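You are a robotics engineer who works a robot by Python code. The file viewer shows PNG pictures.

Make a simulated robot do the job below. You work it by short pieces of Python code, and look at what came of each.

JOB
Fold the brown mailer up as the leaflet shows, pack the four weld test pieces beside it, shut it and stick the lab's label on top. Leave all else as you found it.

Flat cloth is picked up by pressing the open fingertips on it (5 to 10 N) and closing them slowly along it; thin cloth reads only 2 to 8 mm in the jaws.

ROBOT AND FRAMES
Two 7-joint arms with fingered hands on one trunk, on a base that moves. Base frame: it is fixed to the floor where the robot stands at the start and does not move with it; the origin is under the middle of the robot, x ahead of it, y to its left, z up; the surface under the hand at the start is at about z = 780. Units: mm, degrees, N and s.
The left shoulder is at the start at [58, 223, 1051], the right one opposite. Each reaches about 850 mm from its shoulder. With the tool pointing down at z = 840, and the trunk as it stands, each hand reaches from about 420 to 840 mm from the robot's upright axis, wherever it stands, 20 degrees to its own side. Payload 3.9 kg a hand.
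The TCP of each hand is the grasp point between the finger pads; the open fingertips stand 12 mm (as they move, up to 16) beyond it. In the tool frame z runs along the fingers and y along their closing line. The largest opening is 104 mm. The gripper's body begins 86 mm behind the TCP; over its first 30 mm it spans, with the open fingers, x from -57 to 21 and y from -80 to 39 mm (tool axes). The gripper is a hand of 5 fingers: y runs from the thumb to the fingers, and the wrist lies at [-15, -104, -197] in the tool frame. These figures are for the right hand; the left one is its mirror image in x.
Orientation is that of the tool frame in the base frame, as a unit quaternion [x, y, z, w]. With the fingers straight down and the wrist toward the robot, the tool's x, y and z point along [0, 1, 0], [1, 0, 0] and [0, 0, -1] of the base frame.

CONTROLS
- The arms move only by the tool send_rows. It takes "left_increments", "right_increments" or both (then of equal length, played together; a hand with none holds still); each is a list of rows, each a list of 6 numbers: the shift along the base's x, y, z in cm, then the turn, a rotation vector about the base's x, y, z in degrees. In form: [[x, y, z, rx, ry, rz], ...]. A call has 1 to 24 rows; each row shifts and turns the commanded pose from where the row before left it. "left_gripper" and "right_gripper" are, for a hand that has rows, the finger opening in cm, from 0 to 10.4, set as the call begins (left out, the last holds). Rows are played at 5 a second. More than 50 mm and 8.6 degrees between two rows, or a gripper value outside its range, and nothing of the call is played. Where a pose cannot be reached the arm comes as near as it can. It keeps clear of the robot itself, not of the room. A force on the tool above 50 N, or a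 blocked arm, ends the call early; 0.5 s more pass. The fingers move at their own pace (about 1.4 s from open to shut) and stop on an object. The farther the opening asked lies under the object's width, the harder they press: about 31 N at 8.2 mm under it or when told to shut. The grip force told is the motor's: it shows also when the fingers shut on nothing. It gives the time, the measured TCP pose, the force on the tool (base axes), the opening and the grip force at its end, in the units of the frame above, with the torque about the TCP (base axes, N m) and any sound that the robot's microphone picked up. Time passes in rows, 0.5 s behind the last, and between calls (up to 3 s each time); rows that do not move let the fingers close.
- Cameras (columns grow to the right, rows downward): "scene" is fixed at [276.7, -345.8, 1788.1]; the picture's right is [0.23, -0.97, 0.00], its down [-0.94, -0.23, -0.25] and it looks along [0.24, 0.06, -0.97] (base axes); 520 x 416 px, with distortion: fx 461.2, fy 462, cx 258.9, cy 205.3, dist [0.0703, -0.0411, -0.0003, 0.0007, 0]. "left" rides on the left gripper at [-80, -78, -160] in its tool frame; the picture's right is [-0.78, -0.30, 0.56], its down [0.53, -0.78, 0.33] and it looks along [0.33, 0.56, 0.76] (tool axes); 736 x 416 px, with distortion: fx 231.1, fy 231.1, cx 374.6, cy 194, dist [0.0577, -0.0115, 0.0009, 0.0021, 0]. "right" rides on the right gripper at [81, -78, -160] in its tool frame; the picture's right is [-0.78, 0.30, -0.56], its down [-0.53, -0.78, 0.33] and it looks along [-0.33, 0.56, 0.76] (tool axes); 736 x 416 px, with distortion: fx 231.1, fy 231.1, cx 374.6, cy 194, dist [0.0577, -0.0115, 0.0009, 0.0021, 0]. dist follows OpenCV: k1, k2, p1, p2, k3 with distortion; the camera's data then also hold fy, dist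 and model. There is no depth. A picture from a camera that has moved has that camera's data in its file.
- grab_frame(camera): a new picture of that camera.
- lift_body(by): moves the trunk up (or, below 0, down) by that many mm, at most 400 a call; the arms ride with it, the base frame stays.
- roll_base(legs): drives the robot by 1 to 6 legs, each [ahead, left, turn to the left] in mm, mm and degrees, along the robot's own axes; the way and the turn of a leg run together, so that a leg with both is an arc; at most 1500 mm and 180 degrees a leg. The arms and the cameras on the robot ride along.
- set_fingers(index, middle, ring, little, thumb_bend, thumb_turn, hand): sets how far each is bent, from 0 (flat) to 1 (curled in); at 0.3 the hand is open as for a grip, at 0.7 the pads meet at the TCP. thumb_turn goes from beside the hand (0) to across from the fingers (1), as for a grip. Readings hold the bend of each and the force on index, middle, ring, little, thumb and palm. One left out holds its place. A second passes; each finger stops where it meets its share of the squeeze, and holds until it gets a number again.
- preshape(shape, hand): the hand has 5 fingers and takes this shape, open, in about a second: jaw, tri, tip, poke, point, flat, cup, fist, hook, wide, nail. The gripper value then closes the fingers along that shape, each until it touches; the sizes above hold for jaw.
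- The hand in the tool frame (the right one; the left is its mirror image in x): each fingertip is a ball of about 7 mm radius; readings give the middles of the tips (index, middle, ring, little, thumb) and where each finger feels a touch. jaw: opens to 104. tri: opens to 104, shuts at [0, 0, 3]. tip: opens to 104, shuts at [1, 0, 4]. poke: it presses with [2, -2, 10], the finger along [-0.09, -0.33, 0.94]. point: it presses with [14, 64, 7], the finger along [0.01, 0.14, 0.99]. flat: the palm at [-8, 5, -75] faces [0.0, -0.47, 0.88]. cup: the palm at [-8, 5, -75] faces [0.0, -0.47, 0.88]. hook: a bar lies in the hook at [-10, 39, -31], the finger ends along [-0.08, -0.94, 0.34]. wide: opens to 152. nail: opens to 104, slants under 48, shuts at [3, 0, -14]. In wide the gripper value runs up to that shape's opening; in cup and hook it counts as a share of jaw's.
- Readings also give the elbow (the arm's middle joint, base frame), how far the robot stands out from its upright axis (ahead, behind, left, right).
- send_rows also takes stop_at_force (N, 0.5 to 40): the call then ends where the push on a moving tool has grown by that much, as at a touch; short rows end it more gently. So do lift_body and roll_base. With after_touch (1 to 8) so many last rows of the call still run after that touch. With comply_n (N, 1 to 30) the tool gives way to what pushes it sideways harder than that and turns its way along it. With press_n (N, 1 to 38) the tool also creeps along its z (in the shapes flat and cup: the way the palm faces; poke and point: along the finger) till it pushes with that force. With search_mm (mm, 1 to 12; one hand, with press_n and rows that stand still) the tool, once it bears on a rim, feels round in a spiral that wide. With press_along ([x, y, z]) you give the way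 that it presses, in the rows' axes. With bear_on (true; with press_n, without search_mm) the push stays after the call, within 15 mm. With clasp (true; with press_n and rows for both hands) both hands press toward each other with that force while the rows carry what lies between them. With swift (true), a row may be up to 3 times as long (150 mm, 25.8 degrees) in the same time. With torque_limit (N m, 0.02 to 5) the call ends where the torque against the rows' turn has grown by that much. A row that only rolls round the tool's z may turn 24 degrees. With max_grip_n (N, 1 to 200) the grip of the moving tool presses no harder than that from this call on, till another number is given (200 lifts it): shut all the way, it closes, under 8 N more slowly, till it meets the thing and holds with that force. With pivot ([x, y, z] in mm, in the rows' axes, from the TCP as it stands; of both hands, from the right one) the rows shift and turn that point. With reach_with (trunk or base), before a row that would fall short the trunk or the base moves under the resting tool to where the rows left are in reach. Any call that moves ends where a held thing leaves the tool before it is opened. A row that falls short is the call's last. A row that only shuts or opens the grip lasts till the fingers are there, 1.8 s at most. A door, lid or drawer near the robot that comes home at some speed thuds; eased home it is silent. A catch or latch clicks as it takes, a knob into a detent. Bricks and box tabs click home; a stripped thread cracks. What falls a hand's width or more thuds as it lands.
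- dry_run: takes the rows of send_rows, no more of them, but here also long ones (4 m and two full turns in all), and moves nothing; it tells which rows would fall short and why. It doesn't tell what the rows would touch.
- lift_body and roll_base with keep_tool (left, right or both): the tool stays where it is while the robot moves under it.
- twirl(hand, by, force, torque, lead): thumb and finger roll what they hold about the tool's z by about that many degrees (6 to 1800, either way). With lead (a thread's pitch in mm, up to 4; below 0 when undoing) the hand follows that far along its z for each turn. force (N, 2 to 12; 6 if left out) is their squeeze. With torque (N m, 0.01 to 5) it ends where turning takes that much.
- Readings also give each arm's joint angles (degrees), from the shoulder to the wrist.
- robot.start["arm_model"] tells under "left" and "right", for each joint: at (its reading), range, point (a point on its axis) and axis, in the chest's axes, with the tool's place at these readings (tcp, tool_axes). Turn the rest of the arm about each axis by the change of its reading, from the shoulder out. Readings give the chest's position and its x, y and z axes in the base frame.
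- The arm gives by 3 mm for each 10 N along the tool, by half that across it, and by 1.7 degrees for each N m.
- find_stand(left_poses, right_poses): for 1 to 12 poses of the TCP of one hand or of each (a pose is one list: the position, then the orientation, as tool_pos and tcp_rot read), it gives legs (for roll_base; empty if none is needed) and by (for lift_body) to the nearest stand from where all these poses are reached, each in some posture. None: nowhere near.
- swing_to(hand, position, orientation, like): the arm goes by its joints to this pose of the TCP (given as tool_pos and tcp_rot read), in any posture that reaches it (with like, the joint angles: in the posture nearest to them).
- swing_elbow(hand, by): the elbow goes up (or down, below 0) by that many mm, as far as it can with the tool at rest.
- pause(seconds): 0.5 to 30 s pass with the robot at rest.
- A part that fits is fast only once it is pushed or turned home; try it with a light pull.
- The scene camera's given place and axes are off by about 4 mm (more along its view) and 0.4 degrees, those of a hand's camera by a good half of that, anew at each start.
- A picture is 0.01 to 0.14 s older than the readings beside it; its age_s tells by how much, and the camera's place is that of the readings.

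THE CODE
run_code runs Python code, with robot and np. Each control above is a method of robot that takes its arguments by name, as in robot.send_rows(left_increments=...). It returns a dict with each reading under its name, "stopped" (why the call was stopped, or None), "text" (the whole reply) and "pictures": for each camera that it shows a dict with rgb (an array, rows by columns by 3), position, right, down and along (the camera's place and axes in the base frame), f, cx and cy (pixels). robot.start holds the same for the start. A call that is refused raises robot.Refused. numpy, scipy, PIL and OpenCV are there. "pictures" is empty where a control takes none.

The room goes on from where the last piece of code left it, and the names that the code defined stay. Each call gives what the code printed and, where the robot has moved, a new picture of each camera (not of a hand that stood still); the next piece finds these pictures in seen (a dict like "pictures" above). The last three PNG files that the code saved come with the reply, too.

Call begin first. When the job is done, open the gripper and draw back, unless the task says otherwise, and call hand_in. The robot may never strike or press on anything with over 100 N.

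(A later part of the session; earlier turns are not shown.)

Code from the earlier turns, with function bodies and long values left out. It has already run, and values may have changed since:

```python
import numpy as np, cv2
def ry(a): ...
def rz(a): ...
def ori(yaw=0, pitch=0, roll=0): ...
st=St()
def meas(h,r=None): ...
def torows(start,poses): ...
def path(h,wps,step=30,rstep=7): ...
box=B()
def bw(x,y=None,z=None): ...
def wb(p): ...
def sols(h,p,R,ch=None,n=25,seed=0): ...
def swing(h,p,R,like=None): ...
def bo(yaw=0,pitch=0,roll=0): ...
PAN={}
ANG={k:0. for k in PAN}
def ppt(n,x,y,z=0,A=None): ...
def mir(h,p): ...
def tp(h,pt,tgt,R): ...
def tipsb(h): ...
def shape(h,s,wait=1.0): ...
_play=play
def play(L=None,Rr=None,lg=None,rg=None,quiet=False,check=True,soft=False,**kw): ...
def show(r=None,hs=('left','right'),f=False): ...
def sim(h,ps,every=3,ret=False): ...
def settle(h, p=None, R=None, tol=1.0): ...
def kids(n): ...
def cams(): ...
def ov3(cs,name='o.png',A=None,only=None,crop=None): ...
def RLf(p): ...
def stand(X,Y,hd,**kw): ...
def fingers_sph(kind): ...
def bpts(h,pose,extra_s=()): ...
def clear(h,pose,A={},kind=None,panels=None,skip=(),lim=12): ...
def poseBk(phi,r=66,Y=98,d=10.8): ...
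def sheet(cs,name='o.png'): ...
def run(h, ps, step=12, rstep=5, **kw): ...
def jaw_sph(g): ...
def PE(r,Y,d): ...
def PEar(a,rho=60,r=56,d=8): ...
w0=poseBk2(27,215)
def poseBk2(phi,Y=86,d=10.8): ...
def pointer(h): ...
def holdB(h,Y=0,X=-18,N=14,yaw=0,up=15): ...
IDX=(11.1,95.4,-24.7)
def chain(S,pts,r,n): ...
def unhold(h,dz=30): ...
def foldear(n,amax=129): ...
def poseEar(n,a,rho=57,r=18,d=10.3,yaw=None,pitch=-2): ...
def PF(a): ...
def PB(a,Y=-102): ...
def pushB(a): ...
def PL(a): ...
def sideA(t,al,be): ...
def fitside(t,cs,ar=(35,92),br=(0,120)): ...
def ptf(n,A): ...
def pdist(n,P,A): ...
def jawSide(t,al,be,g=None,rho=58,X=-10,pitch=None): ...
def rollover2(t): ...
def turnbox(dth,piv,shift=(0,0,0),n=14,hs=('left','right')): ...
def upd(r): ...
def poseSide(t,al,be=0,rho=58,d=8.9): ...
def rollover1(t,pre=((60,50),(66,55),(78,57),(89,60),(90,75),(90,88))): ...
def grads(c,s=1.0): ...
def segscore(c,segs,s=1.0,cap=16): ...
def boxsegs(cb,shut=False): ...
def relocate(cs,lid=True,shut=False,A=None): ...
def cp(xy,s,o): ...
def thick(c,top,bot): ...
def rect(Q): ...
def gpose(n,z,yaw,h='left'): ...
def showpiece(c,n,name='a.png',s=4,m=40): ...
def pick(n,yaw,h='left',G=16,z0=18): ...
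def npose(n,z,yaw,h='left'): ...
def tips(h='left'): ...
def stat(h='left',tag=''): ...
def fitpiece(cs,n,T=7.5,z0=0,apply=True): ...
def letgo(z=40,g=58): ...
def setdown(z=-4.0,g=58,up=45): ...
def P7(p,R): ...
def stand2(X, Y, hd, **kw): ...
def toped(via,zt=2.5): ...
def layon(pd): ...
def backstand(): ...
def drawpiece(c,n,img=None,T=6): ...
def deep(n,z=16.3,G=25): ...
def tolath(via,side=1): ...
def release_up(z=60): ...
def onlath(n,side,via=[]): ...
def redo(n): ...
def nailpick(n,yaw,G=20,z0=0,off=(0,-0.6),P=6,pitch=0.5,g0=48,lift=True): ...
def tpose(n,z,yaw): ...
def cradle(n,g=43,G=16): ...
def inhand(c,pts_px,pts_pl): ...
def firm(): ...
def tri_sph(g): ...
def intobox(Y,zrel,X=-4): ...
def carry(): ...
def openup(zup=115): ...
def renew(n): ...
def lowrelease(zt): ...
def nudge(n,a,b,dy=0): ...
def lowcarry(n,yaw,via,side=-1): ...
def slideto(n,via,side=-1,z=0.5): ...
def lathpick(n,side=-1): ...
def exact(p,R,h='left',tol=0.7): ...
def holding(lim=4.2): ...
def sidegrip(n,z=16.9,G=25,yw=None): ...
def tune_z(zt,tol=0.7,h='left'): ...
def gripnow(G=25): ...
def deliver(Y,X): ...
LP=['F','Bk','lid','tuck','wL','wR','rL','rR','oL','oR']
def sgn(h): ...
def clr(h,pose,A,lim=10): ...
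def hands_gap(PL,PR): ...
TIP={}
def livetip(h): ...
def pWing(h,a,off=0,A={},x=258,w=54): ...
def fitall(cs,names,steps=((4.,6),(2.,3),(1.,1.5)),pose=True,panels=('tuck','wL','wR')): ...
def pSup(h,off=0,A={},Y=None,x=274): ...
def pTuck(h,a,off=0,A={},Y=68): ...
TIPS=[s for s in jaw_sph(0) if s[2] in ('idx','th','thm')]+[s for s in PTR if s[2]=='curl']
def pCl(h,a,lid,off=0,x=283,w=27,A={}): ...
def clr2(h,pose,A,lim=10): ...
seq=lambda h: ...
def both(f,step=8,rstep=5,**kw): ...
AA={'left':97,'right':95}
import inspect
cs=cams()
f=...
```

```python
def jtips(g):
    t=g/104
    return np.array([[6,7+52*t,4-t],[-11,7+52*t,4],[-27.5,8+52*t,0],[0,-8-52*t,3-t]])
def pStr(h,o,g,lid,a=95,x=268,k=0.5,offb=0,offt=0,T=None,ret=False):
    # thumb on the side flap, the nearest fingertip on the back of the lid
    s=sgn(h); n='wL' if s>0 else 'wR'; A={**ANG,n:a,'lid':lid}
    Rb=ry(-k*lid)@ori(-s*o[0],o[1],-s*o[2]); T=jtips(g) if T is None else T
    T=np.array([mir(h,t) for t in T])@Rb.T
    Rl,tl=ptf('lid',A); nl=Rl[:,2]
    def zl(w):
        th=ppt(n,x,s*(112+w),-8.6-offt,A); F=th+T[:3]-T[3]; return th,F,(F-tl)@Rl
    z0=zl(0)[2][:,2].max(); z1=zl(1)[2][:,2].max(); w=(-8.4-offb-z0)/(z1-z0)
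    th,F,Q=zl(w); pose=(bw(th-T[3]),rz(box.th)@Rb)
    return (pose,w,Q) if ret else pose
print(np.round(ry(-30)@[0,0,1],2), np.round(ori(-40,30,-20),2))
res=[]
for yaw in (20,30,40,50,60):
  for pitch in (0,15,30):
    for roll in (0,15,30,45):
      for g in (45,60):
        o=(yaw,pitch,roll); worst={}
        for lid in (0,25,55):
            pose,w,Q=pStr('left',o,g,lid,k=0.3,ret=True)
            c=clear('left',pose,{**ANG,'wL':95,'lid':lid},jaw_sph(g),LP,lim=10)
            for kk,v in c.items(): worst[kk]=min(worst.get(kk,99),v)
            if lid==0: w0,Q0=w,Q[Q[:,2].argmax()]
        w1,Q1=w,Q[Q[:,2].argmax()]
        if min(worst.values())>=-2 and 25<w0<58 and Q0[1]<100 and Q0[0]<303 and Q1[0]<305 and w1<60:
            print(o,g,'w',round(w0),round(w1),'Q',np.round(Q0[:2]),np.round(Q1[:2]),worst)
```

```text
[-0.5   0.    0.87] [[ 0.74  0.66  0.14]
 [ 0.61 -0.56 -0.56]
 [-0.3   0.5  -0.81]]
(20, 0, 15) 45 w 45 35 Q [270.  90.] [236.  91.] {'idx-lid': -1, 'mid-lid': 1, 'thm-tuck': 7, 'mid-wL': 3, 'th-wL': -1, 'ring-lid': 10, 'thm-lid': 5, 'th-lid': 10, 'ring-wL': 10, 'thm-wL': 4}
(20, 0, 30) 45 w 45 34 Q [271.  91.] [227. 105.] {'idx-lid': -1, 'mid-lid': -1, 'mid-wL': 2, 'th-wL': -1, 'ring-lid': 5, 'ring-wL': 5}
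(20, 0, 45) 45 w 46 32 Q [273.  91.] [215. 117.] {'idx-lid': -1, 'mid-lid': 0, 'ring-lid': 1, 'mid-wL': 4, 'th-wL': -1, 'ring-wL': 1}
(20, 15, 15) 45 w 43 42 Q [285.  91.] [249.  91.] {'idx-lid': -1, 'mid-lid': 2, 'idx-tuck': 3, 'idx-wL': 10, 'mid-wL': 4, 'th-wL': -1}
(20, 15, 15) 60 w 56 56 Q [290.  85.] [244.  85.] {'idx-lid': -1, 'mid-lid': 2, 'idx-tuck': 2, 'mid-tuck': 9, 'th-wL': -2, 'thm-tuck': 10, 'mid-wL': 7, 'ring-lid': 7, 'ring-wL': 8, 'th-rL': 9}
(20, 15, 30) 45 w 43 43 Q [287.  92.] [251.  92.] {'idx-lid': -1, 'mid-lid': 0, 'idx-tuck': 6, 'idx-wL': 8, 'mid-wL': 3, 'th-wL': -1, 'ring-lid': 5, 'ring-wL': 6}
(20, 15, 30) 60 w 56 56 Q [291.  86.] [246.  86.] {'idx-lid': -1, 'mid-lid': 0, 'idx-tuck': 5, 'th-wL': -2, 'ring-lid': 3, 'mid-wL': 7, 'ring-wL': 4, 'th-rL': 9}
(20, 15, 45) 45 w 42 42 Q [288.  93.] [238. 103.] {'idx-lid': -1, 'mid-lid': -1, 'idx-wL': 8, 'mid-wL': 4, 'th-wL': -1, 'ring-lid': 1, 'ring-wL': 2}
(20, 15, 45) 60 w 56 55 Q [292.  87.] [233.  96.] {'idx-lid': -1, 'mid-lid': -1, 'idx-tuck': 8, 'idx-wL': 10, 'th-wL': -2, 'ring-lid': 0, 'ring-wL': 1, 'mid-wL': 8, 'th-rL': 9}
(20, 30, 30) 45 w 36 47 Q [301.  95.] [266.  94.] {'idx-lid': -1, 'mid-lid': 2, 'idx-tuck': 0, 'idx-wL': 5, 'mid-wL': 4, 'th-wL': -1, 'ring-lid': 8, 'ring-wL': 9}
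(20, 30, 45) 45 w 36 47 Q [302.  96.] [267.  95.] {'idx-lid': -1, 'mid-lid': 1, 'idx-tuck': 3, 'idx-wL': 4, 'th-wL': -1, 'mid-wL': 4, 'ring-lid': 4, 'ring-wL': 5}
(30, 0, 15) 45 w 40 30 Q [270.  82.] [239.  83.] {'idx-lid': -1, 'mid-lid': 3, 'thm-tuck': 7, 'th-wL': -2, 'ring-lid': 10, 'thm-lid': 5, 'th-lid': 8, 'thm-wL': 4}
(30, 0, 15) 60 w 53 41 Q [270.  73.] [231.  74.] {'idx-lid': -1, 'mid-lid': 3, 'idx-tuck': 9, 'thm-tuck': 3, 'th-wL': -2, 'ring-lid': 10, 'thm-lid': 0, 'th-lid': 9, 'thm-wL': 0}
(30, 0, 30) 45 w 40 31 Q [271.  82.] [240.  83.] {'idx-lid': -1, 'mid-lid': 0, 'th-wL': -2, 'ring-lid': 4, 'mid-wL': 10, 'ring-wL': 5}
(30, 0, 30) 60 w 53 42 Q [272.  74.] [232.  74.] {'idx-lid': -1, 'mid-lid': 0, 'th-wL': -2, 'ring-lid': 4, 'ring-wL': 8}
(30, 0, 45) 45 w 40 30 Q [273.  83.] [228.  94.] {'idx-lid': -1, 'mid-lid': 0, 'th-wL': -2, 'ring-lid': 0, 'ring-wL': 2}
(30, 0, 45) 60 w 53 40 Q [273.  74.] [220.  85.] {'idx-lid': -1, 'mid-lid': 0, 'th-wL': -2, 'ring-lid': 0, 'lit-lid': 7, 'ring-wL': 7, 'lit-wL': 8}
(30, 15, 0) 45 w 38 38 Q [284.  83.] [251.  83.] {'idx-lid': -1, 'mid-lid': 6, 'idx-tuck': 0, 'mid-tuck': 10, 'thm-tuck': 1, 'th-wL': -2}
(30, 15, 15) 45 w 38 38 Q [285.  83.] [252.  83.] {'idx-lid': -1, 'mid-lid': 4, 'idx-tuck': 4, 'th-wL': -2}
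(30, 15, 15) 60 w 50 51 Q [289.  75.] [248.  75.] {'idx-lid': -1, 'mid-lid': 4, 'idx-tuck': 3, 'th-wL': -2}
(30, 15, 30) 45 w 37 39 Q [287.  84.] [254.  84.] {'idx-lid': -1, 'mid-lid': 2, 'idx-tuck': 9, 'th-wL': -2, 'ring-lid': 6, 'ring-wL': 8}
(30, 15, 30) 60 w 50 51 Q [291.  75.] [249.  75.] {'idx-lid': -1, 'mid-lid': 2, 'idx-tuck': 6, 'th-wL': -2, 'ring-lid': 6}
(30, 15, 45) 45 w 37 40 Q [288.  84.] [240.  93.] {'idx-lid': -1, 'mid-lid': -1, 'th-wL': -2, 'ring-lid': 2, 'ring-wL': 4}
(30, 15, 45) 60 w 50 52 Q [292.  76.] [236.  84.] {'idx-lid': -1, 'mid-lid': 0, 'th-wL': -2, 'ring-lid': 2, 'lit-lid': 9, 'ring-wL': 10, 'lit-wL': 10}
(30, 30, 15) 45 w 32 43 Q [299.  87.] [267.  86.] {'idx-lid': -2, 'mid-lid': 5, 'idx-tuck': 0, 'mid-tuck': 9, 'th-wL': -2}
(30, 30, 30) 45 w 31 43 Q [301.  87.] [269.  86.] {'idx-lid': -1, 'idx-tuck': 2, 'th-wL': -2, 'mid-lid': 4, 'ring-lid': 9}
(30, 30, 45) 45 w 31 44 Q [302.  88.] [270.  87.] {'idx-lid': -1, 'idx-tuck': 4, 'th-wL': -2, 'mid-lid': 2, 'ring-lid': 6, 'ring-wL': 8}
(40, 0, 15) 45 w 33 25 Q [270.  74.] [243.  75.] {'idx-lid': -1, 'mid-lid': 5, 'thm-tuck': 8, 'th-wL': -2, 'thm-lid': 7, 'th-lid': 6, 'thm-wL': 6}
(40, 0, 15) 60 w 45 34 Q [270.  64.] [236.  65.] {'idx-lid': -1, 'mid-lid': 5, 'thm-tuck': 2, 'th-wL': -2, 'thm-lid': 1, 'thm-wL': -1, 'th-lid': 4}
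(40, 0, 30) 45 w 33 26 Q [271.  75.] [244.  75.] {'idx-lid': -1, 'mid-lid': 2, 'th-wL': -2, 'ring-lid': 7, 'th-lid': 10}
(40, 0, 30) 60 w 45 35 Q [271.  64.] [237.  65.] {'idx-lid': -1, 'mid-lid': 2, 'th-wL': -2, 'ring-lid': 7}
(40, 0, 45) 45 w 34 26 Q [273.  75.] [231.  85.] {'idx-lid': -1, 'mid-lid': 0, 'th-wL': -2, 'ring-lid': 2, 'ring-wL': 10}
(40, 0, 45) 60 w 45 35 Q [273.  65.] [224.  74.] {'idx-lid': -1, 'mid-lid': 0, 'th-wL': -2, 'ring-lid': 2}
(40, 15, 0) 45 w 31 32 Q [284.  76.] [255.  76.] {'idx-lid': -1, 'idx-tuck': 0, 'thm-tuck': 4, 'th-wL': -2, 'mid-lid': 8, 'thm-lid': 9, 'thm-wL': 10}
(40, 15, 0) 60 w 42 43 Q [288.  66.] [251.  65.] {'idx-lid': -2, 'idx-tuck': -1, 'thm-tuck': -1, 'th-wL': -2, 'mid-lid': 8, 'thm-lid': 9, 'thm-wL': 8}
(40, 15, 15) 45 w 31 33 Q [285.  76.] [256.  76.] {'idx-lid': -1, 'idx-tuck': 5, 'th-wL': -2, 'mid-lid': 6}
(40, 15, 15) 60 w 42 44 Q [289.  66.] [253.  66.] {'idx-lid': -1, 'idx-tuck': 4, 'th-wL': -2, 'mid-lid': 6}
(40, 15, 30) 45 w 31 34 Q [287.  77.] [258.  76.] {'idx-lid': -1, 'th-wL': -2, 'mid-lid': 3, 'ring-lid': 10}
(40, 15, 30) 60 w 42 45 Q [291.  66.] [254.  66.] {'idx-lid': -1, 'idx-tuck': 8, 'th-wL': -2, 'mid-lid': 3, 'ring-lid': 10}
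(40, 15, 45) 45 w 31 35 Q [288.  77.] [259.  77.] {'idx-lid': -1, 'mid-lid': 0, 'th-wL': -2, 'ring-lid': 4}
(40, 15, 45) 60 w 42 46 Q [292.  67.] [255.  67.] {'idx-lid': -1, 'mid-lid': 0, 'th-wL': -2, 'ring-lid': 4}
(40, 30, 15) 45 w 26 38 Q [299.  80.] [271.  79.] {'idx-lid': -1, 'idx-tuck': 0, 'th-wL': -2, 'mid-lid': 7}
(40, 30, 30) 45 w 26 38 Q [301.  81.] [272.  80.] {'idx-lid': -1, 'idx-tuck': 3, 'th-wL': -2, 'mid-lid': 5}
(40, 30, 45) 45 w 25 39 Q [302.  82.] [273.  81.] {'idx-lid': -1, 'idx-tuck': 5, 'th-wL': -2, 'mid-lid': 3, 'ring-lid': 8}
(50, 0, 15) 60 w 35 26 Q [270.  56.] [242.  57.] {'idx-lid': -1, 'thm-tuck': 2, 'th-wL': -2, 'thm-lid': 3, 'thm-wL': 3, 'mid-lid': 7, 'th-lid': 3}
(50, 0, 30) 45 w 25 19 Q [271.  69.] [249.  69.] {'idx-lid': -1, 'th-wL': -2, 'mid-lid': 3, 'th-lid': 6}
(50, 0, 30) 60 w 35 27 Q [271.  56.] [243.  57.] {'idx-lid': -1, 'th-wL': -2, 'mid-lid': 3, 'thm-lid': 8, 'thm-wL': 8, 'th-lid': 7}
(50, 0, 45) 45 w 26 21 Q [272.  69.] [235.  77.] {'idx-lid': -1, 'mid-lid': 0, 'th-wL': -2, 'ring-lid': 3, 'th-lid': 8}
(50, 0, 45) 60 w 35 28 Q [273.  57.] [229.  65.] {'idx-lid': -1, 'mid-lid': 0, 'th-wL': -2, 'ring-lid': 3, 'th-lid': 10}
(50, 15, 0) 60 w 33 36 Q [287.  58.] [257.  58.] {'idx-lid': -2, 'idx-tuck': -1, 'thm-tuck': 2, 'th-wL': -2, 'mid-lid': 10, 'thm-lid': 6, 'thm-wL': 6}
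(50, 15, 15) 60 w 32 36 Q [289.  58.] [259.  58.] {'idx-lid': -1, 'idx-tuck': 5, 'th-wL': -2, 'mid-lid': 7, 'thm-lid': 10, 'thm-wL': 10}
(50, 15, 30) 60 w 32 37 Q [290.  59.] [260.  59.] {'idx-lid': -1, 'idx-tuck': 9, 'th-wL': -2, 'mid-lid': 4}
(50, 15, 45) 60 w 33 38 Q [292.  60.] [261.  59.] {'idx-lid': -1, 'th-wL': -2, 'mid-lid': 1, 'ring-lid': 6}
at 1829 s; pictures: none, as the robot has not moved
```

```python
for o in [(40,15,30),(40,20,35),(45,20,40)]:
  print(o)
  for h in ('left','right'):
    s=sgn(h)
    p0=pStr(h,o,55,0,k=0.3)
    pre=(p0[0]+rz(box.th)@[0,s*70,60],p0[1])
    ps=path(h,[pre,p0]+[pStr(h,o,55,l,k=0.3) for l in (15,30,45,55)],30,8)
    sim(h,ps,every=5)
```

```text
(40, 15, 30)
  l 0 [  83   66 -113   93   19   45   59] err 0.0 0.0 elb [-303.  515.  416.] wr [-65. 404. 265.]
  l 5 [ 113   44 -138   81    7   37  119] err 0.0 0.0 elb [-221.  442.  525.] wr [ 34. 344. 393.]
  l 10 [ 102   41 -130   87   10   23  110] err 0.0 0.0 elb [-197.  426.  482.] wr [ 13. 274. 325.]
  l 15 [  75   55 -106  102    4    6   84] err 0.0 0.0 elb [-257.  479.  383.] wr [-81. 274. 245.]
  r 0 [ 25  53 -29  92 139 -53 -79] err 0.0 0.0 elb [-359. -479.  269.] wr [ -66. -404.  265.]
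  r 5 [ 64  48 -58  80 115 -57 -19] err 0.0 0.0 elb [-246. -455.  354.] wr [  34. -344.  393.]
  r 10 [ 58  44 -62  86 107 -44 -16] err 0.0 0.0 elb [-243. -436.  321.] wr [  13. -274.  325.]
  r 15 [ 42  52 -62 102 101 -23 -27] err 0.0 0.0 elb [-309. -469.  290.] wr [ -81. -274.  246.]
(40, 20, 35)
  l 0 [  82   65 -112   92   19   47   58] err 0.0 0.0 elb [-302.  514.  414.] wr [-63. 406. 262.]
  l 5 [ 107   46 -132   78   11   42  114] err 0.0 0.0 elb [-222.  451.  499.] wr [ 38. 360. 373.]
  l 10 [  96   43 -125   84   14   29  103] err 0.0 0.0 elb [-202.  435.  456.] wr [ 18. 290. 306.]
  l 15 [  78   54 -109   98   14   17   79] err 0.0 0.0 elb [-251.  477.  391.] wr [-62. 290. 246.]
  l 16 [  70   55 -103   98   14   17   72] err 0.0 0.0 elb [-262.  480.  369.] wr [-75. 290. 225.]
  r 0 [ 25  53 -28  91 140 -54 -79] err 0.0 0.0 elb [-358. -477.  266.] wr [ -63. -405.  261.]
  r 5 [ 61  47 -54  77 122 -57 -26] err 0.0 0.0 elb [-249. -452.  340.] wr [  38. -360.  373.]
  r 10 [ 54  43 -57  83 117 -45 -27] err 0.0 0.0 elb [-250. -433.  304.] wr [  18. -290.  306.]
  r 15 [ 38  49 -54  97 116 -31 -40] err 0.0 0.0 elb [-311. -460.  274.] wr [ -62. -290.  246.]
  r 16 [ 34  49 -51  97 117 -29 -47] err 0.0 0.0 elb [-324. -458.  262.] wr [ -75. -290.  225.]
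(45, 20, 40)
  l 0 [  82   64 -113   90   18   49   60] err 0.0 0.0 elb [-297.  511.  414.] wr [-57. 407. 261.]
  l 5 [ 102   42 -129   66   11   56  115] err 0.0 0.0 elb [-202.  431.  482.] wr [ 69. 367. 362.]
  l 10 [  93   38 -125   73   14   43  105] err 0.0 0.0 elb [-186.  414.  447.] wr [ 49. 297. 296.]
  l 15 [  83   49 -117   90   14   30   84] err 0.0 0.0 elb [-228.  459.  406.] wr [-31. 296. 244.]
  l 16 [  78   50 -113   91   15   29   77] err 0.0 0.0 elb [-236.  463.  389.] wr [-44. 296. 225.]
  r 0 [ 26  52 -29  89 140 -56 -79] err 0.0 0.0 elb [-353. -475.  266.] wr [ -58. -406.  261.]
  r 5 [ 63  41 -53  65 127 -68 -33] err 0.0 0.0 elb [-227. -428.  336.] wr [  69. -367.  362.]
  r 10 [ 55  37 -55  72 123 -56 -35] err 0.0 0.0 elb [-232. -409.  298.] wr [  49. -297.  296.]
  r 15 [ 40  45 -51  89 122 -44 -47] err 0.0 0.0 elb [-295. -443.  267.] wr [ -31. -296.  244.]
  r 16 [ 36  45 -50  90 123 -42 -52] err 0.0 0.0 elb [-307. -443.  257.] wr [ -44. -296.  225.]
at 1829 s; pictures: none, as the robot has not moved
```

```python
O=(42,18,35); G=55
def off(pose,d): return (pose[0]+rz(box.th)@np.array(d,float),pose[1])
both(lambda h:[off(pStr(h,O,G,0,k=0.3,offb=9),[0,sgn(h)*110,40])],step=25,rstep=7)
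shape('left','jaw',0.5); shape('right','jaw',0.5)
play(L=[st.cmd['left']]*6,Rr=[st.cmd['right']]*6,lg=G,rg=G,max_grip_n=30,quiet=True,check=False)
for h in ('left','right'):
    print(h,st.r[h+'_fingertips'],st.r[h+'_bend'])
    for dy in (80,60,40,30):
        print(dy,clear(h,off(pStr(h,O,G,0,k=0.3,offb=9),[0,sgn(h)*dy,0]),ANG,jaw_sph(G),LP,lim=12))
both(lambda h:[off(pStr(h,O,G,0,k=0.3,offb=9),[0,sgn(h)*60,0])],step=15)
for h in ('left','right'): settle(h)
show()
cs=cams(); ov3(cs)
```

```text
left [[-5.2, 34.3, 4.4], [10.8, 35.1, 4.3], [26.6, 35.4, 0.1], [43.0, 37.6, -12.4], [0.2, -35.0, 3.4]] [0.49, 0.49, 0.49, 0.49, 0.5, 1.0]
80 {}
60 {}
40 {'idx-lid': 9, 'idx-wL': 10}
30 {'idx-lid': 9}
right [[6.9, 35.1, 4.0], [-10.9, 34.2, 2.7], [-26.3, 35.8, -0.6], [-42.2, 36.4, -12.2], [0.0, -34.7, 3.0]] [0.49, 0.49, 0.48, 0.49, 0.49, 1.0]
80 {}
60 {}
40 {'idx-lid': 9, 'idx-wR': 10}
30 {'idx-lid': 9}
  off cmd left [-2.8 -1.9  2.2] 0.2
left B [ 82.  156.1 204.2] Fb [-0.1  0.4 -0.1] gap 54.3 ff [0.0, 0.1, 0.0, 0.0, 0.1, 0.0] J [95, 43, -124, 70, 4, 45, 114]
right B [  83.6 -157.1  202.9] Fb [ 0.  -0.7  0.2] gap 54.6 ff [0.0, 0.0, 0.0, 0.0, 0.1, 0.0] J [56, 41, -52, 69, 119, -60, -32]
at 1839 s; pictures: scene, right, left, o.png
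```

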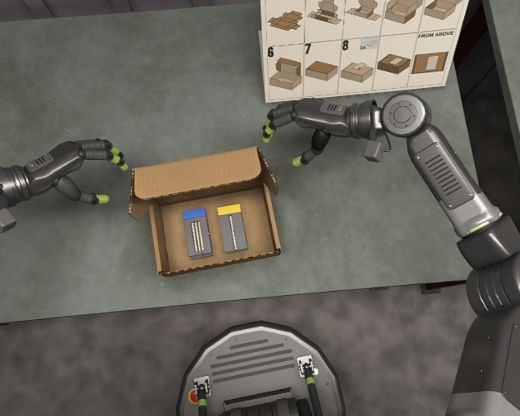

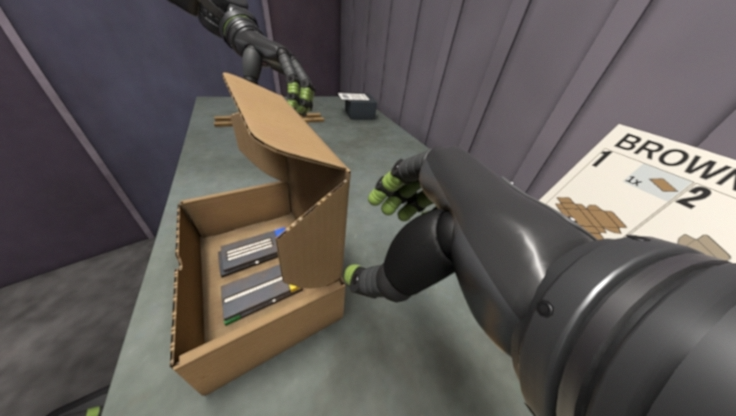

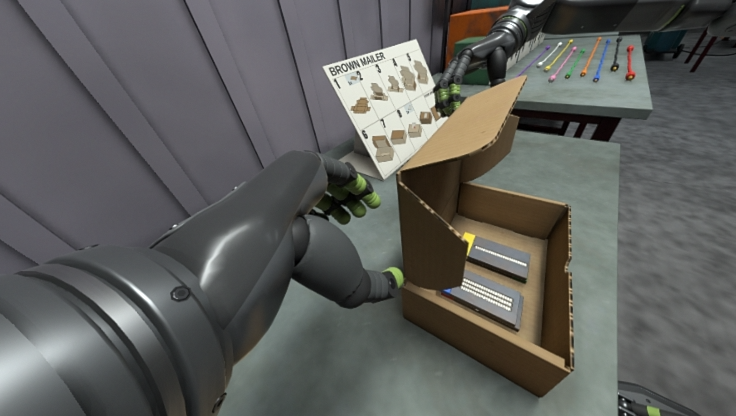

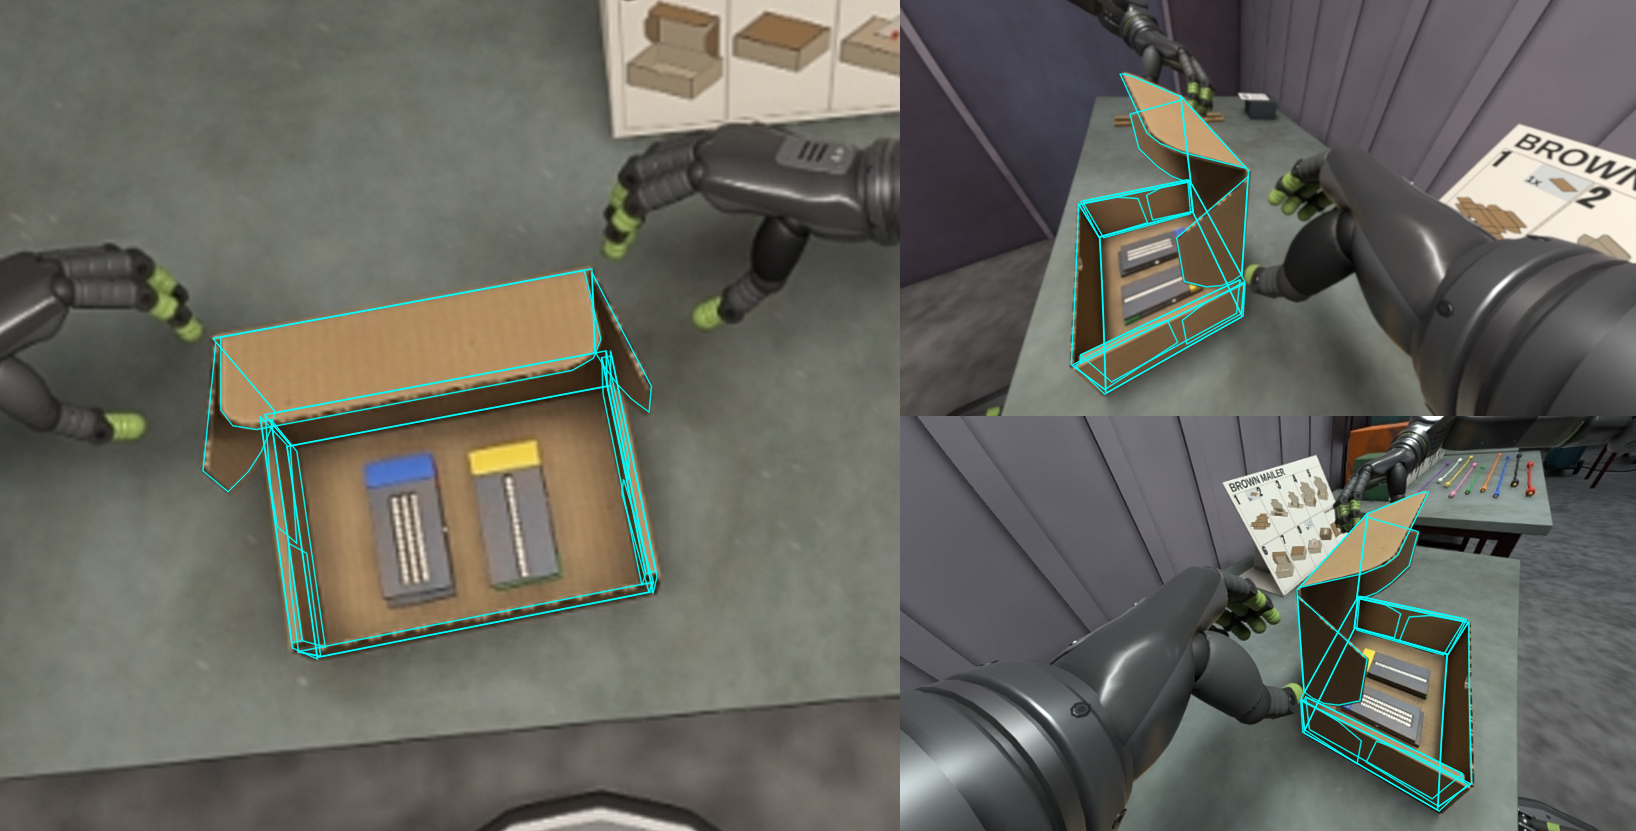

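```python
both(lambda h:[off(pStr(h,O,G,0,k=0.3,offb=7),[0,sgn(h)*25,0])],step=10)
both(lambda h:[pStr(h,O,G,0,k=0.3,offb=5),pStr(h,O,G,0,k=0.3,offb=0)],step=4)
show()
for h in ('left','right'): print(h,tipsb(h)[[0,1,4]],st.r[h+'_fingertips'][0],st.r[h+'_fingertips'][4])
cs=cams(); ANG.update(wL=92,wR=92); fitall(cs,['lid','wL','wR']); ov3(cs)
```

```text
left B [ 75.3  96.3 204.5] Fb [-0.6  2.3 -0.5] gap 56.4 ff [0.0, 0.1, 0.1, 0.0, 2.0, 0.0] J [95, 40, -123, 75, 5, 36, 116]
   touchB [None, None, None, None, [49.7, 111.5, 190.4]]
right B [ 73.1 -97.2 203.1] Fb [ 0.5 -2.1 -1.7] gap 55.3 ff [0.0, 0.0, 0.1, 0.1, 1.8, 0.0] J [57, 38, -56, 76, 114, -52, -25]
   touchB [None, None, None, None, [48.2, -112.3, 188.5]]
left [[ 95.1  69.3 214.4]
 [106.5  76.6 205.9]
 [ 49.2 117.2 189.9]] [-5.2, 34.3, 4.4] [0.5, -36.2, 4.2]
right [[  92.4  -69.1  214.7]
 [ 104.2  -79.1  205.8]
 [  47.6 -118.7  189.8]] [6.9, 35.1, 4.0] [-0.3, -35.8, 2.5]
fitall [-2.  -0.7  0.1] [ 437.6 -202.4    0. ] 24.4 {'lid': np.float64(0.9), 'wL': np.float64(91.1), 'wR': np.float64(90.2)}
at 1843 s; pictures: scene, right, left, o.png
```

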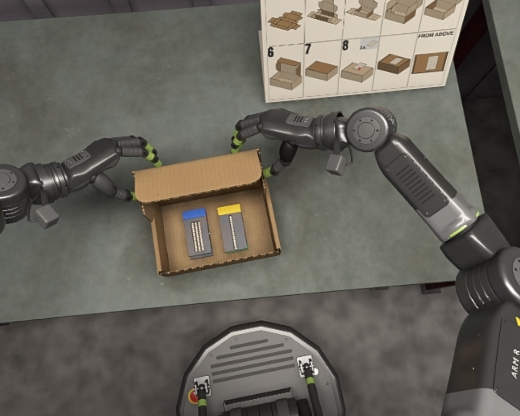

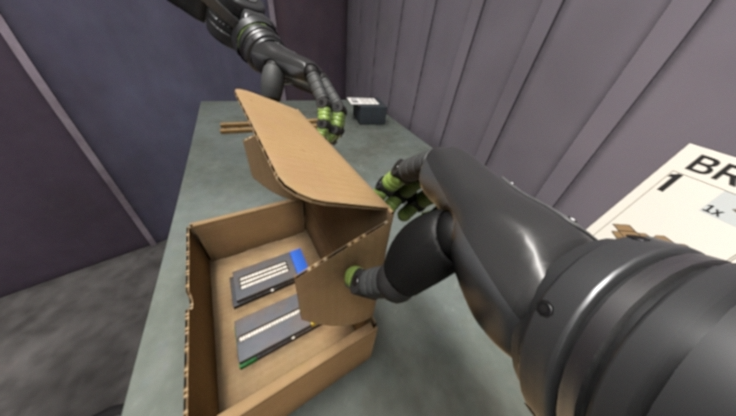

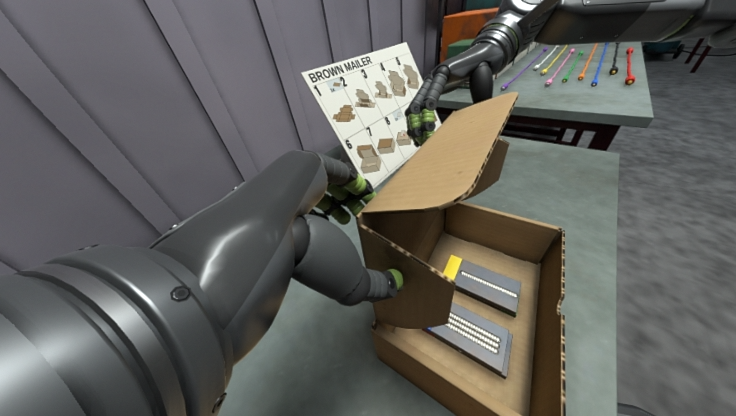

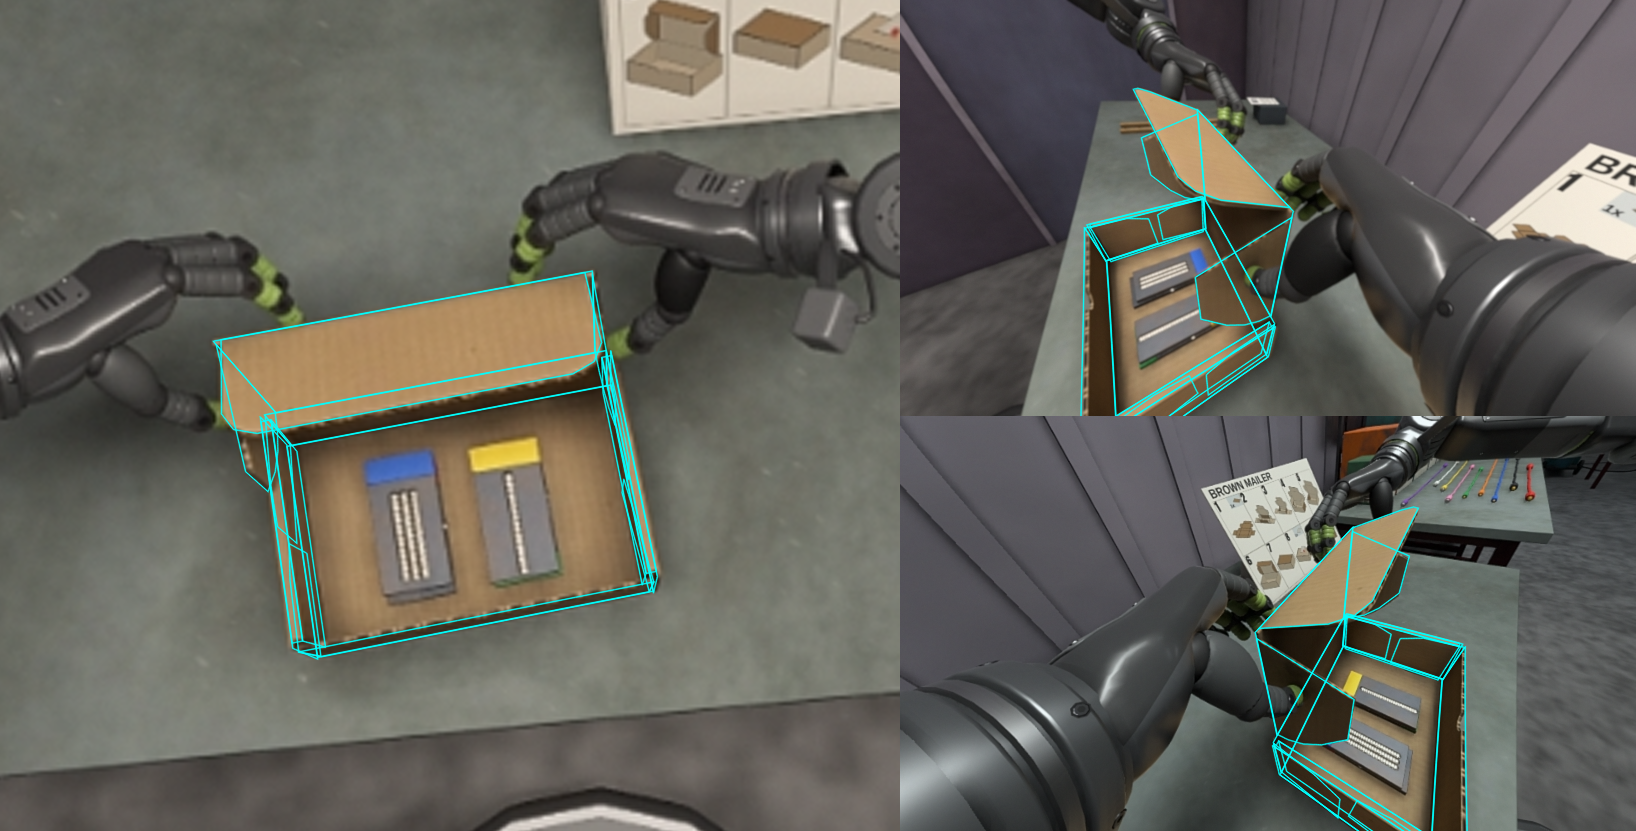

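```python
def rep():
    for h in ('left','right'):
        p,R=meas(h); T=tipsb(h)[0]
        print(h,'F',np.round(rz(-box.th)@np.array(st.r[h+'_force']),1),'ff',st.r[h+'_finger forces'][:5],'tips',tipsb(h)[[0,4]].tolist(),'beta_idx',round(np.degrees(np.arctan2(81-T[0],T[2]-82.6)+np.arcsin(8.4/np.hypot(81-T[0],T[2]-82.6))),1))
for l in (8,15,22,29):
    both(lambda h:[pStr(h,O,G,l,a=98,k=0.3,offb=-1)],step=3,rstep=2); rep()
cs=cams(); ANG.update(lid=26,wL=94,wR=94); fitall(cs,['lid','wL','wR']); ov3(cs)
```

```text
left F [0.6 1.1 0.2] ff [0.1, 0.0, 0.0, 0.0, 1.6] tips [[76.3, 66.7, 210.0], [30.9, 115.3, 184.9]] beta_idx 5.9
right F [ 0.3 -2.2  0.4] ff [0.0, 0.0, 0.1, 0.1, 1.7] tips [[73.9, -67.4, 210.6], [30.4, -115.5, 183.5]] beta_idx 6.9
left F [2.3 0.9 0.8] ff [0.5, 0.0, 0.0, 0.0, 1.5] tips [[61.9, 67.5, 204.1], [17.8, 115.8, 177.1]] beta_idx 12.9
right F [ 0.  -0.7 -1.3] ff [0.5, 0.0, 0.1, 0.0, 1.1] tips [[60.8, -66.0, 203.6], [18.0, -115.1, 176.0]] beta_idx 13.4
left F [0.7 1.7 1.3] ff [0.0, 0.0, 0.0, 0.0, 1.4] tips [[46.6, 65.3, 197.2], [4.7, 113.1, 167.2]] beta_idx 20.7
right F [ 1.2 -2.1  0.3] ff [1.6, 0.0, 0.0, 0.1, 1.1] tips [[45.8, -66.9, 196.9], [3.8, -116.1, 167.9]] beta_idx 21.1
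left F [-0.3  1.7  0.2] ff [0.1, 0.1, 0.0, 0.0, 1.5] tips [[35.6, 65.5, 188.8], [-4.6, 112.6, 158.8]] beta_idx 27.3
right F [ 1.8 -1.5  1.7] ff [1.7, 0.0, 0.0, 0.0, 1.3] tips [[34.1, -68.1, 187.1], [-8.2, -116.5, 157.8]] beta_idx 28.4
fitall [-0.5 -0.1  0. ] [ 437.1 -202.6    0. ] 24.4 {'lid': np.float64(27.9), 'wL': np.float64(95.8), 'wR': np.float64(90.7)}
at 1850 s; pictures: scene, right, left, o.png
```

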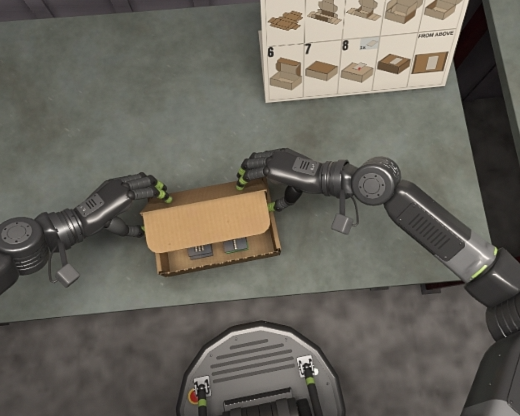

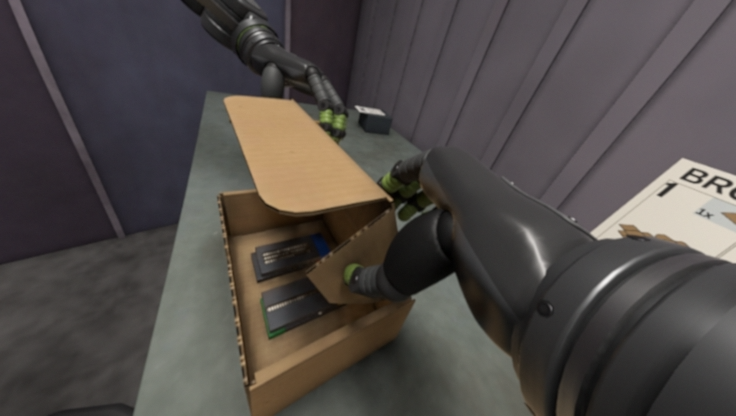

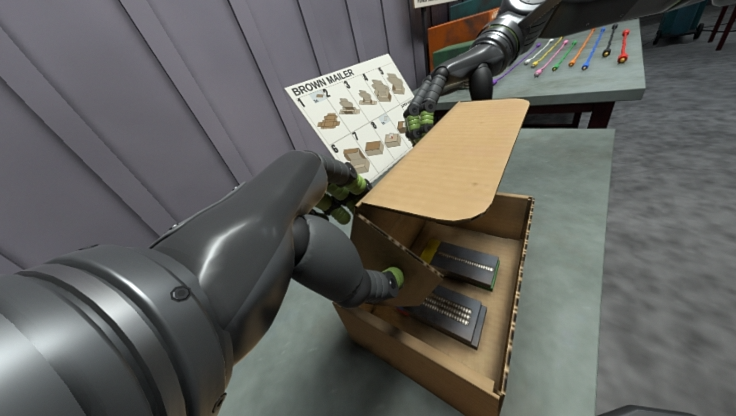

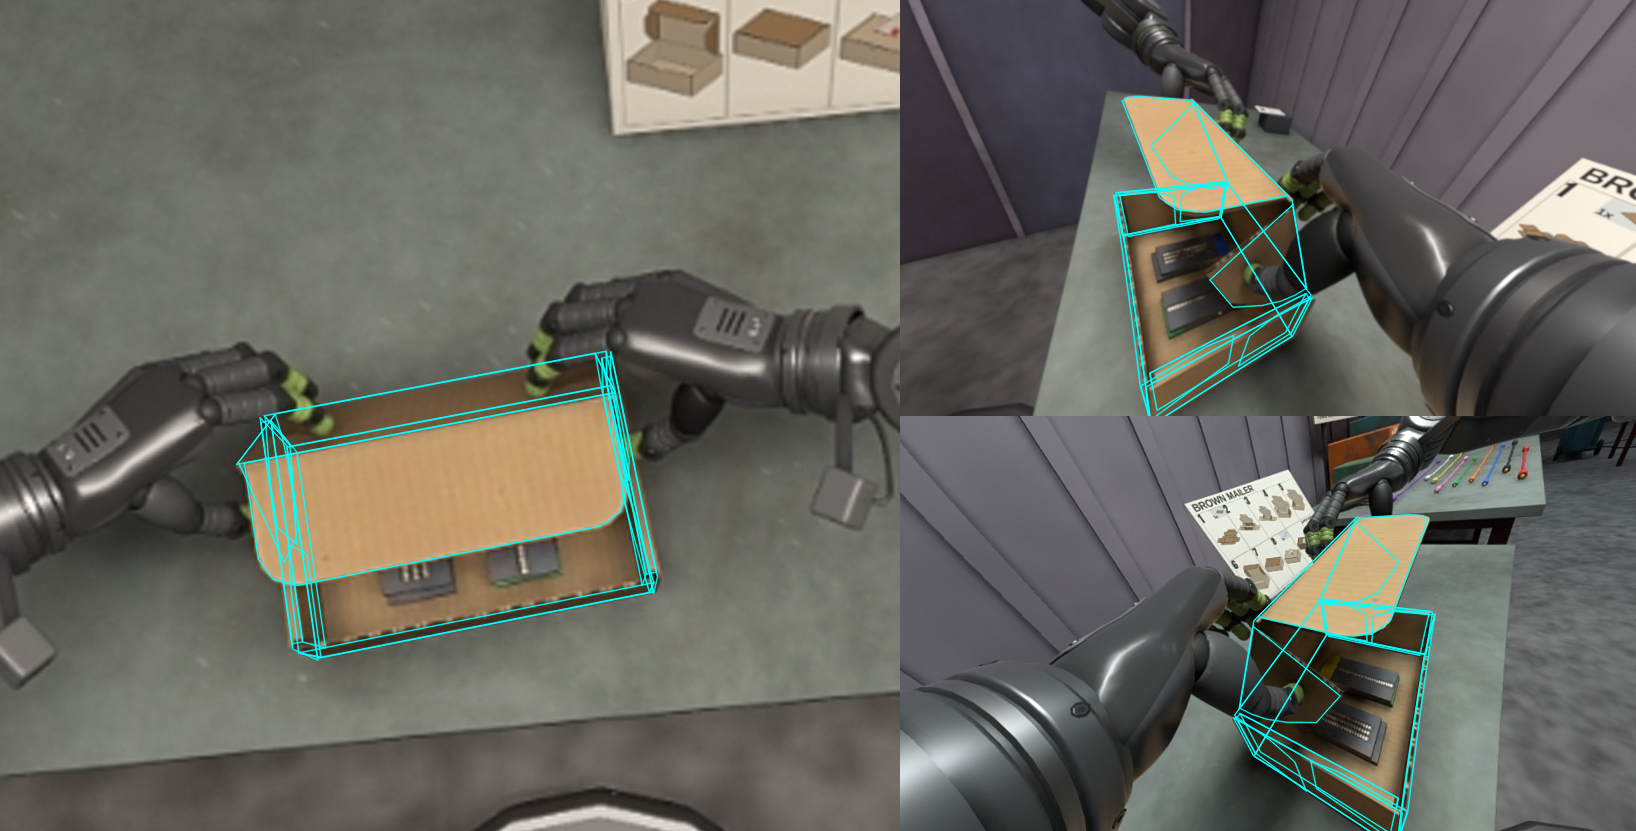

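```python
for l,a in ((37,95),(45,93),(53,90)):
    both(lambda h:[pStr(h,O,G,l,a=a,k=0.3,offb=-1)],step=3,rstep=2); rep()
cs=cams(); ANG.update(lid=52,wL=90,wR=90); fitall(cs,['lid','tuck']); ov3(cs)
```

```text
left F [-0.2  1.5  0. ] ff [0.0, 0.0, 0.1, 0.0, 1.3] tips [[24.7, 66.8, 176.8], [-14.5, 115.4, 144.2]] beta_idx 35.3
right F [ 1.1 -1.7  1.6] ff [2.3, 0.0, 0.0, 0.0, 1.1] tips [[21.9, -67.8, 177.4], [-18.2, -115.1, 145.5]] beta_idx 36.3
left F [0.3 1.2 0.1] ff [0.2, 0.0, 0.0, 0.0, 1.1] tips [[16.1, 69.9, 162.1], [-23.9, 117.4, 129.0]] beta_idx 43.9
right F [ 1.4 -0.4  1.4] ff [2.4, 0.1, 0.1, 0.1, 0.9] tips [[11.9, -69.8, 163.4], [-27.5, -118.4, 129.2]] beta_idx 45.1
left F [0.2 1.4 0.4] ff [0.4, 0.1, 0.1, 0.0, 1.2] tips [[9.9, 70.2, 151.9], [-27.5, 117.2, 117.1]] beta_idx 50.6
right F [0.8 0.8 2.4] ff [2.0, 0.1, 0.0, 0.1, 0.7] tips [[4.9, -73.8, 152.5], [-32.7, -120.8, 116.7]] beta_idx 52.1
fitall [-6.1 -2.1  0.2] [ 431.  -204.6    0. ] 24.7 {'lid': np.float64(50.3), 'tuck': np.float64(69.2)}
at 1856 s; pictures: scene, right, left, o.png
```

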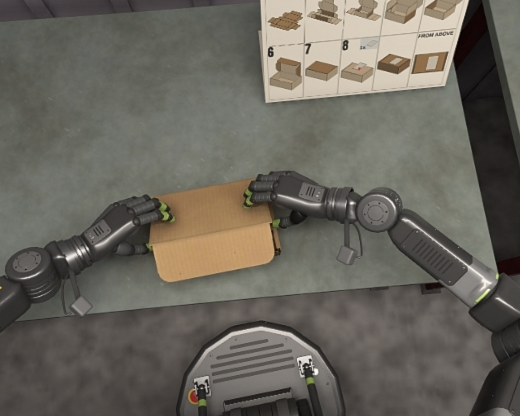

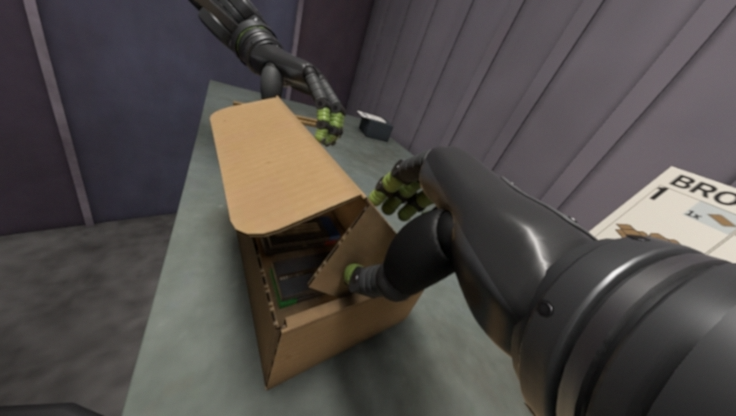

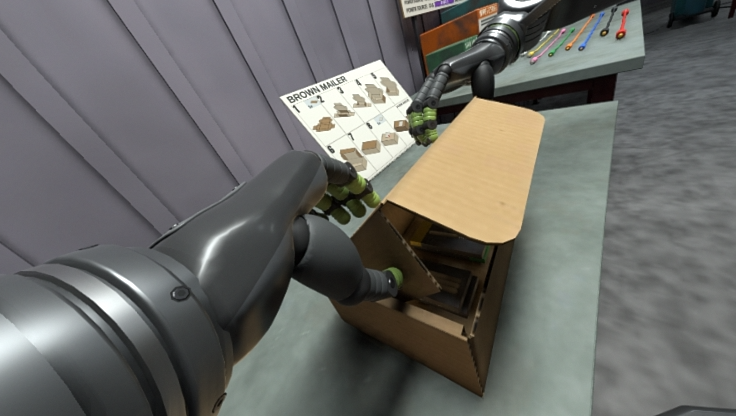

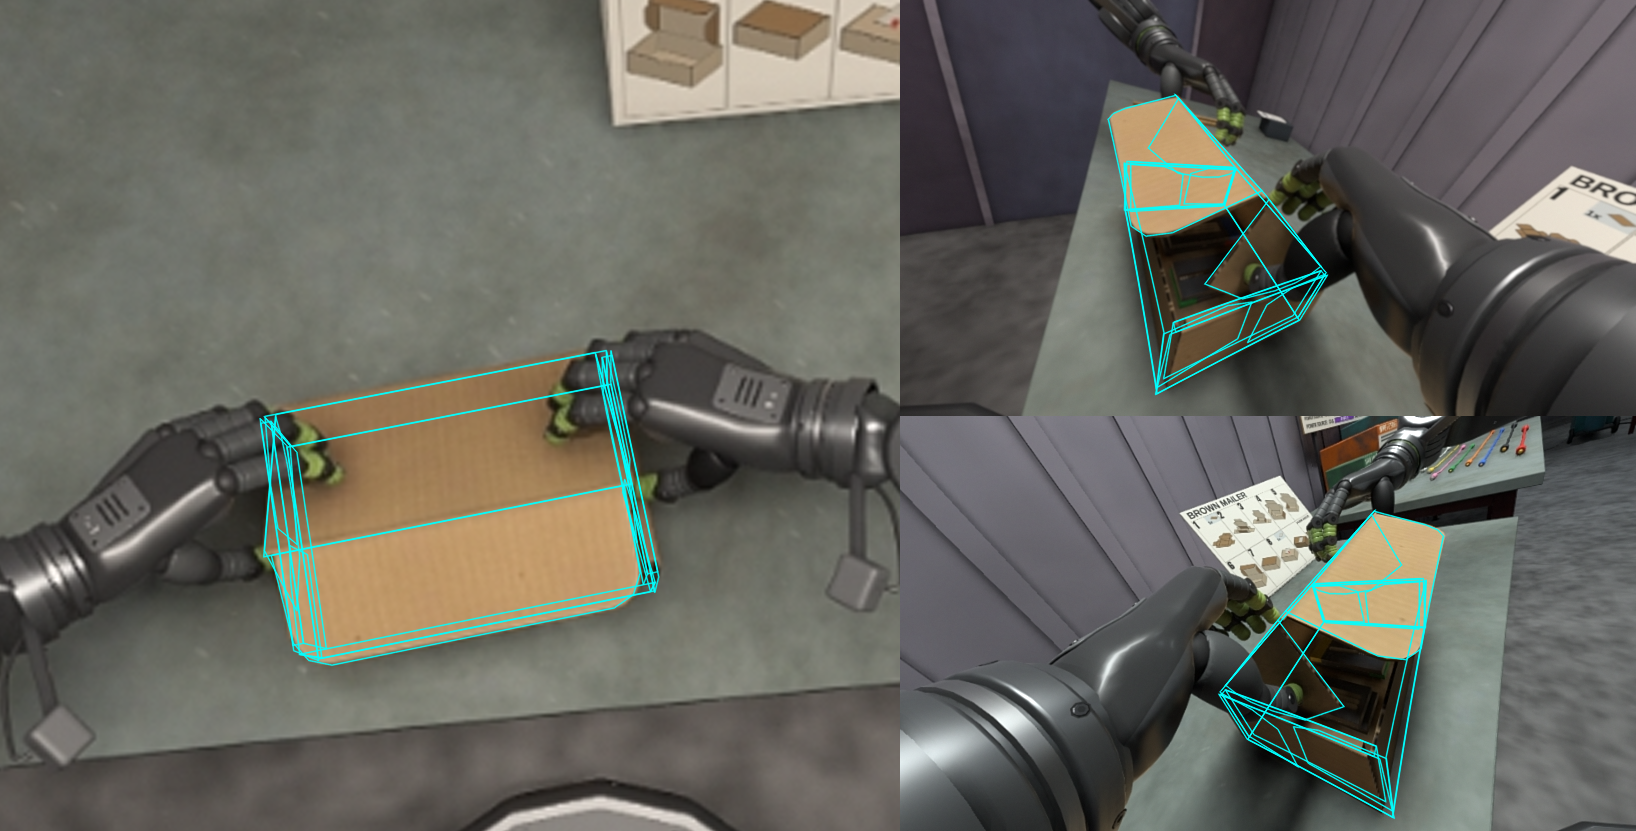

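```python
p,R=st.cmd['left']
run('left',[off((p,R),[3,5,6]),off((p,R),[8,40,25]),off((p,R),[0,70,80])],step=8,quiet=True)
upd(robot.set_fingers(hand='right',thumb_bend=0.3)); rep()
print(st.r['right_fingertips'])
play(L=[st.cmd['left']]*5,lg=104,quiet=True,check=False)
print(st.r['left_fingertips'])
TH=np.array([0,-60,2.5])
def pTk(a,lid,off_=0,x=373,Y=0,o=(-20,38,0)): return tp('left',TH,ppt('tuck',x,Y,-8.6-off_,{'tuck':a,'lid':lid}),bo(*o))
pre=pTk(69,51,25)
ps=path('left',[off(pre,[0,120,70]),off(pre,[0,0,40]),pre],25,7)
sim('left',ps,every=4)
for P in ps[::3]+[ps[-1]]: print(clear('left',P,ANG,jaw_sph(104),LP,lim=20),hands_gap(P,meas('right')))
for a,l in ((85,52),(102,55),(102,62),(102,66)):
    print(a,l,'tip',np.round(ppt('tuck',391,0,0,{'tuck':a,'lid':l}),1),clear('left',pTk(a,l),{**ANG,'tuck':a,'lid':l},jaw_sph(104),LP,lim=20),hands_gap(pTk(a,l),meas('right')))
print('wall top',ppt('F',-159.5,0,0))
```

```text
left F [-0.6  0.5  0.2] ff [0.0, 0.0, 0.1, 0.1, 0.1] tips [[14.6, 139.7, 230.5], [-22.5, 187.7, 194.7]] beta_idx 27.1
right F [1.3 0.1 0.9] ff [1.1, 0.0, 0.0, 0.0, 0.1] tips [[12.0, -73.2, 151.4], [-37.0, -141.3, 102.5]] beta_idx 50.0
[[5.8, 36.0, 4.1], [-10.9, 34.2, 2.7], [-26.3, 35.8, -0.6], [-42.2, 36.4, -12.2], [-5.2, -60.5, 1.1]]
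[[-5.6, 57.8, 3.1], [11.1, 59.8, 4.0], [27.6, 60.0, -0.2], [43.6, 57.2, -19.1], [-0.3, -59.5, 1.9]]
  l 0 [  94   69 -116  111   -6   15  101] err 0.0 0.0 elb [-303.  522.  444.] wr [-88. 342. 330.]
  l 4 [ 106   66 -126  140   -7  -40  103] err 0.0 0.0 elb [-295.  516.  471.] wr [-201.  246.  371.]
  l 5 [ 115   58 -135  142   -9  -51  112] err 12.1 2.1 elb [-263.  492.  507.] wr [-209.  224.  377.]
  l 6 [ 125   42 -145  142   -8  -63  126] err 30.9 3.8 elb [-223.  433.  570.] wr [-209.  195.  383.]
  l 7 [ 124   30 -145  142   -4  -73  133] err 26.9 1.9 elb [-190.  374.  590.] wr [-218.  162.  375.]
  l 8 [ 120   23 -141  142    0  -80  133] err 18.3 0.7 elb [-169.  340.  582.] wr [-230.  133.  369.]
  l 9 [ 117   19 -137  142    3  -86  132] err 6.5 0.3 elb [-155.  318.  571.] wr [-241.  113.  365.]
  l 12 [ 110    9 -134  136    5  -92  133] err 0.0 0.0 elb [-131.  261.  537.] wr [-247.   68.  334.]
  l 13 [ 107    8 -136  134    2  -93  135] err 0.0 0.0 elb [-125.  255.  520.] wr [-247.   68.  314.]
{} 170
{} 178
{} 195
{} 145
{} 104
{} 89
85 52 tip [-91.3   0.  126.2] {'th-tuck': -1} 48
102 55 tip [-74.5   0.  105. ] {'th-tuck': -1} 26
102 62 tip [-76.1   0.   85.8] {'th-F': 17, 'th-tuck': -1} 15
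102 66 tip [-75.9   0.   74.8] {'th-F': 5, 'th-tuck': -2} 11
wall top [-83.49734369   0.          81.49008869]
at 1863 s; pictures: scene, right, left
```

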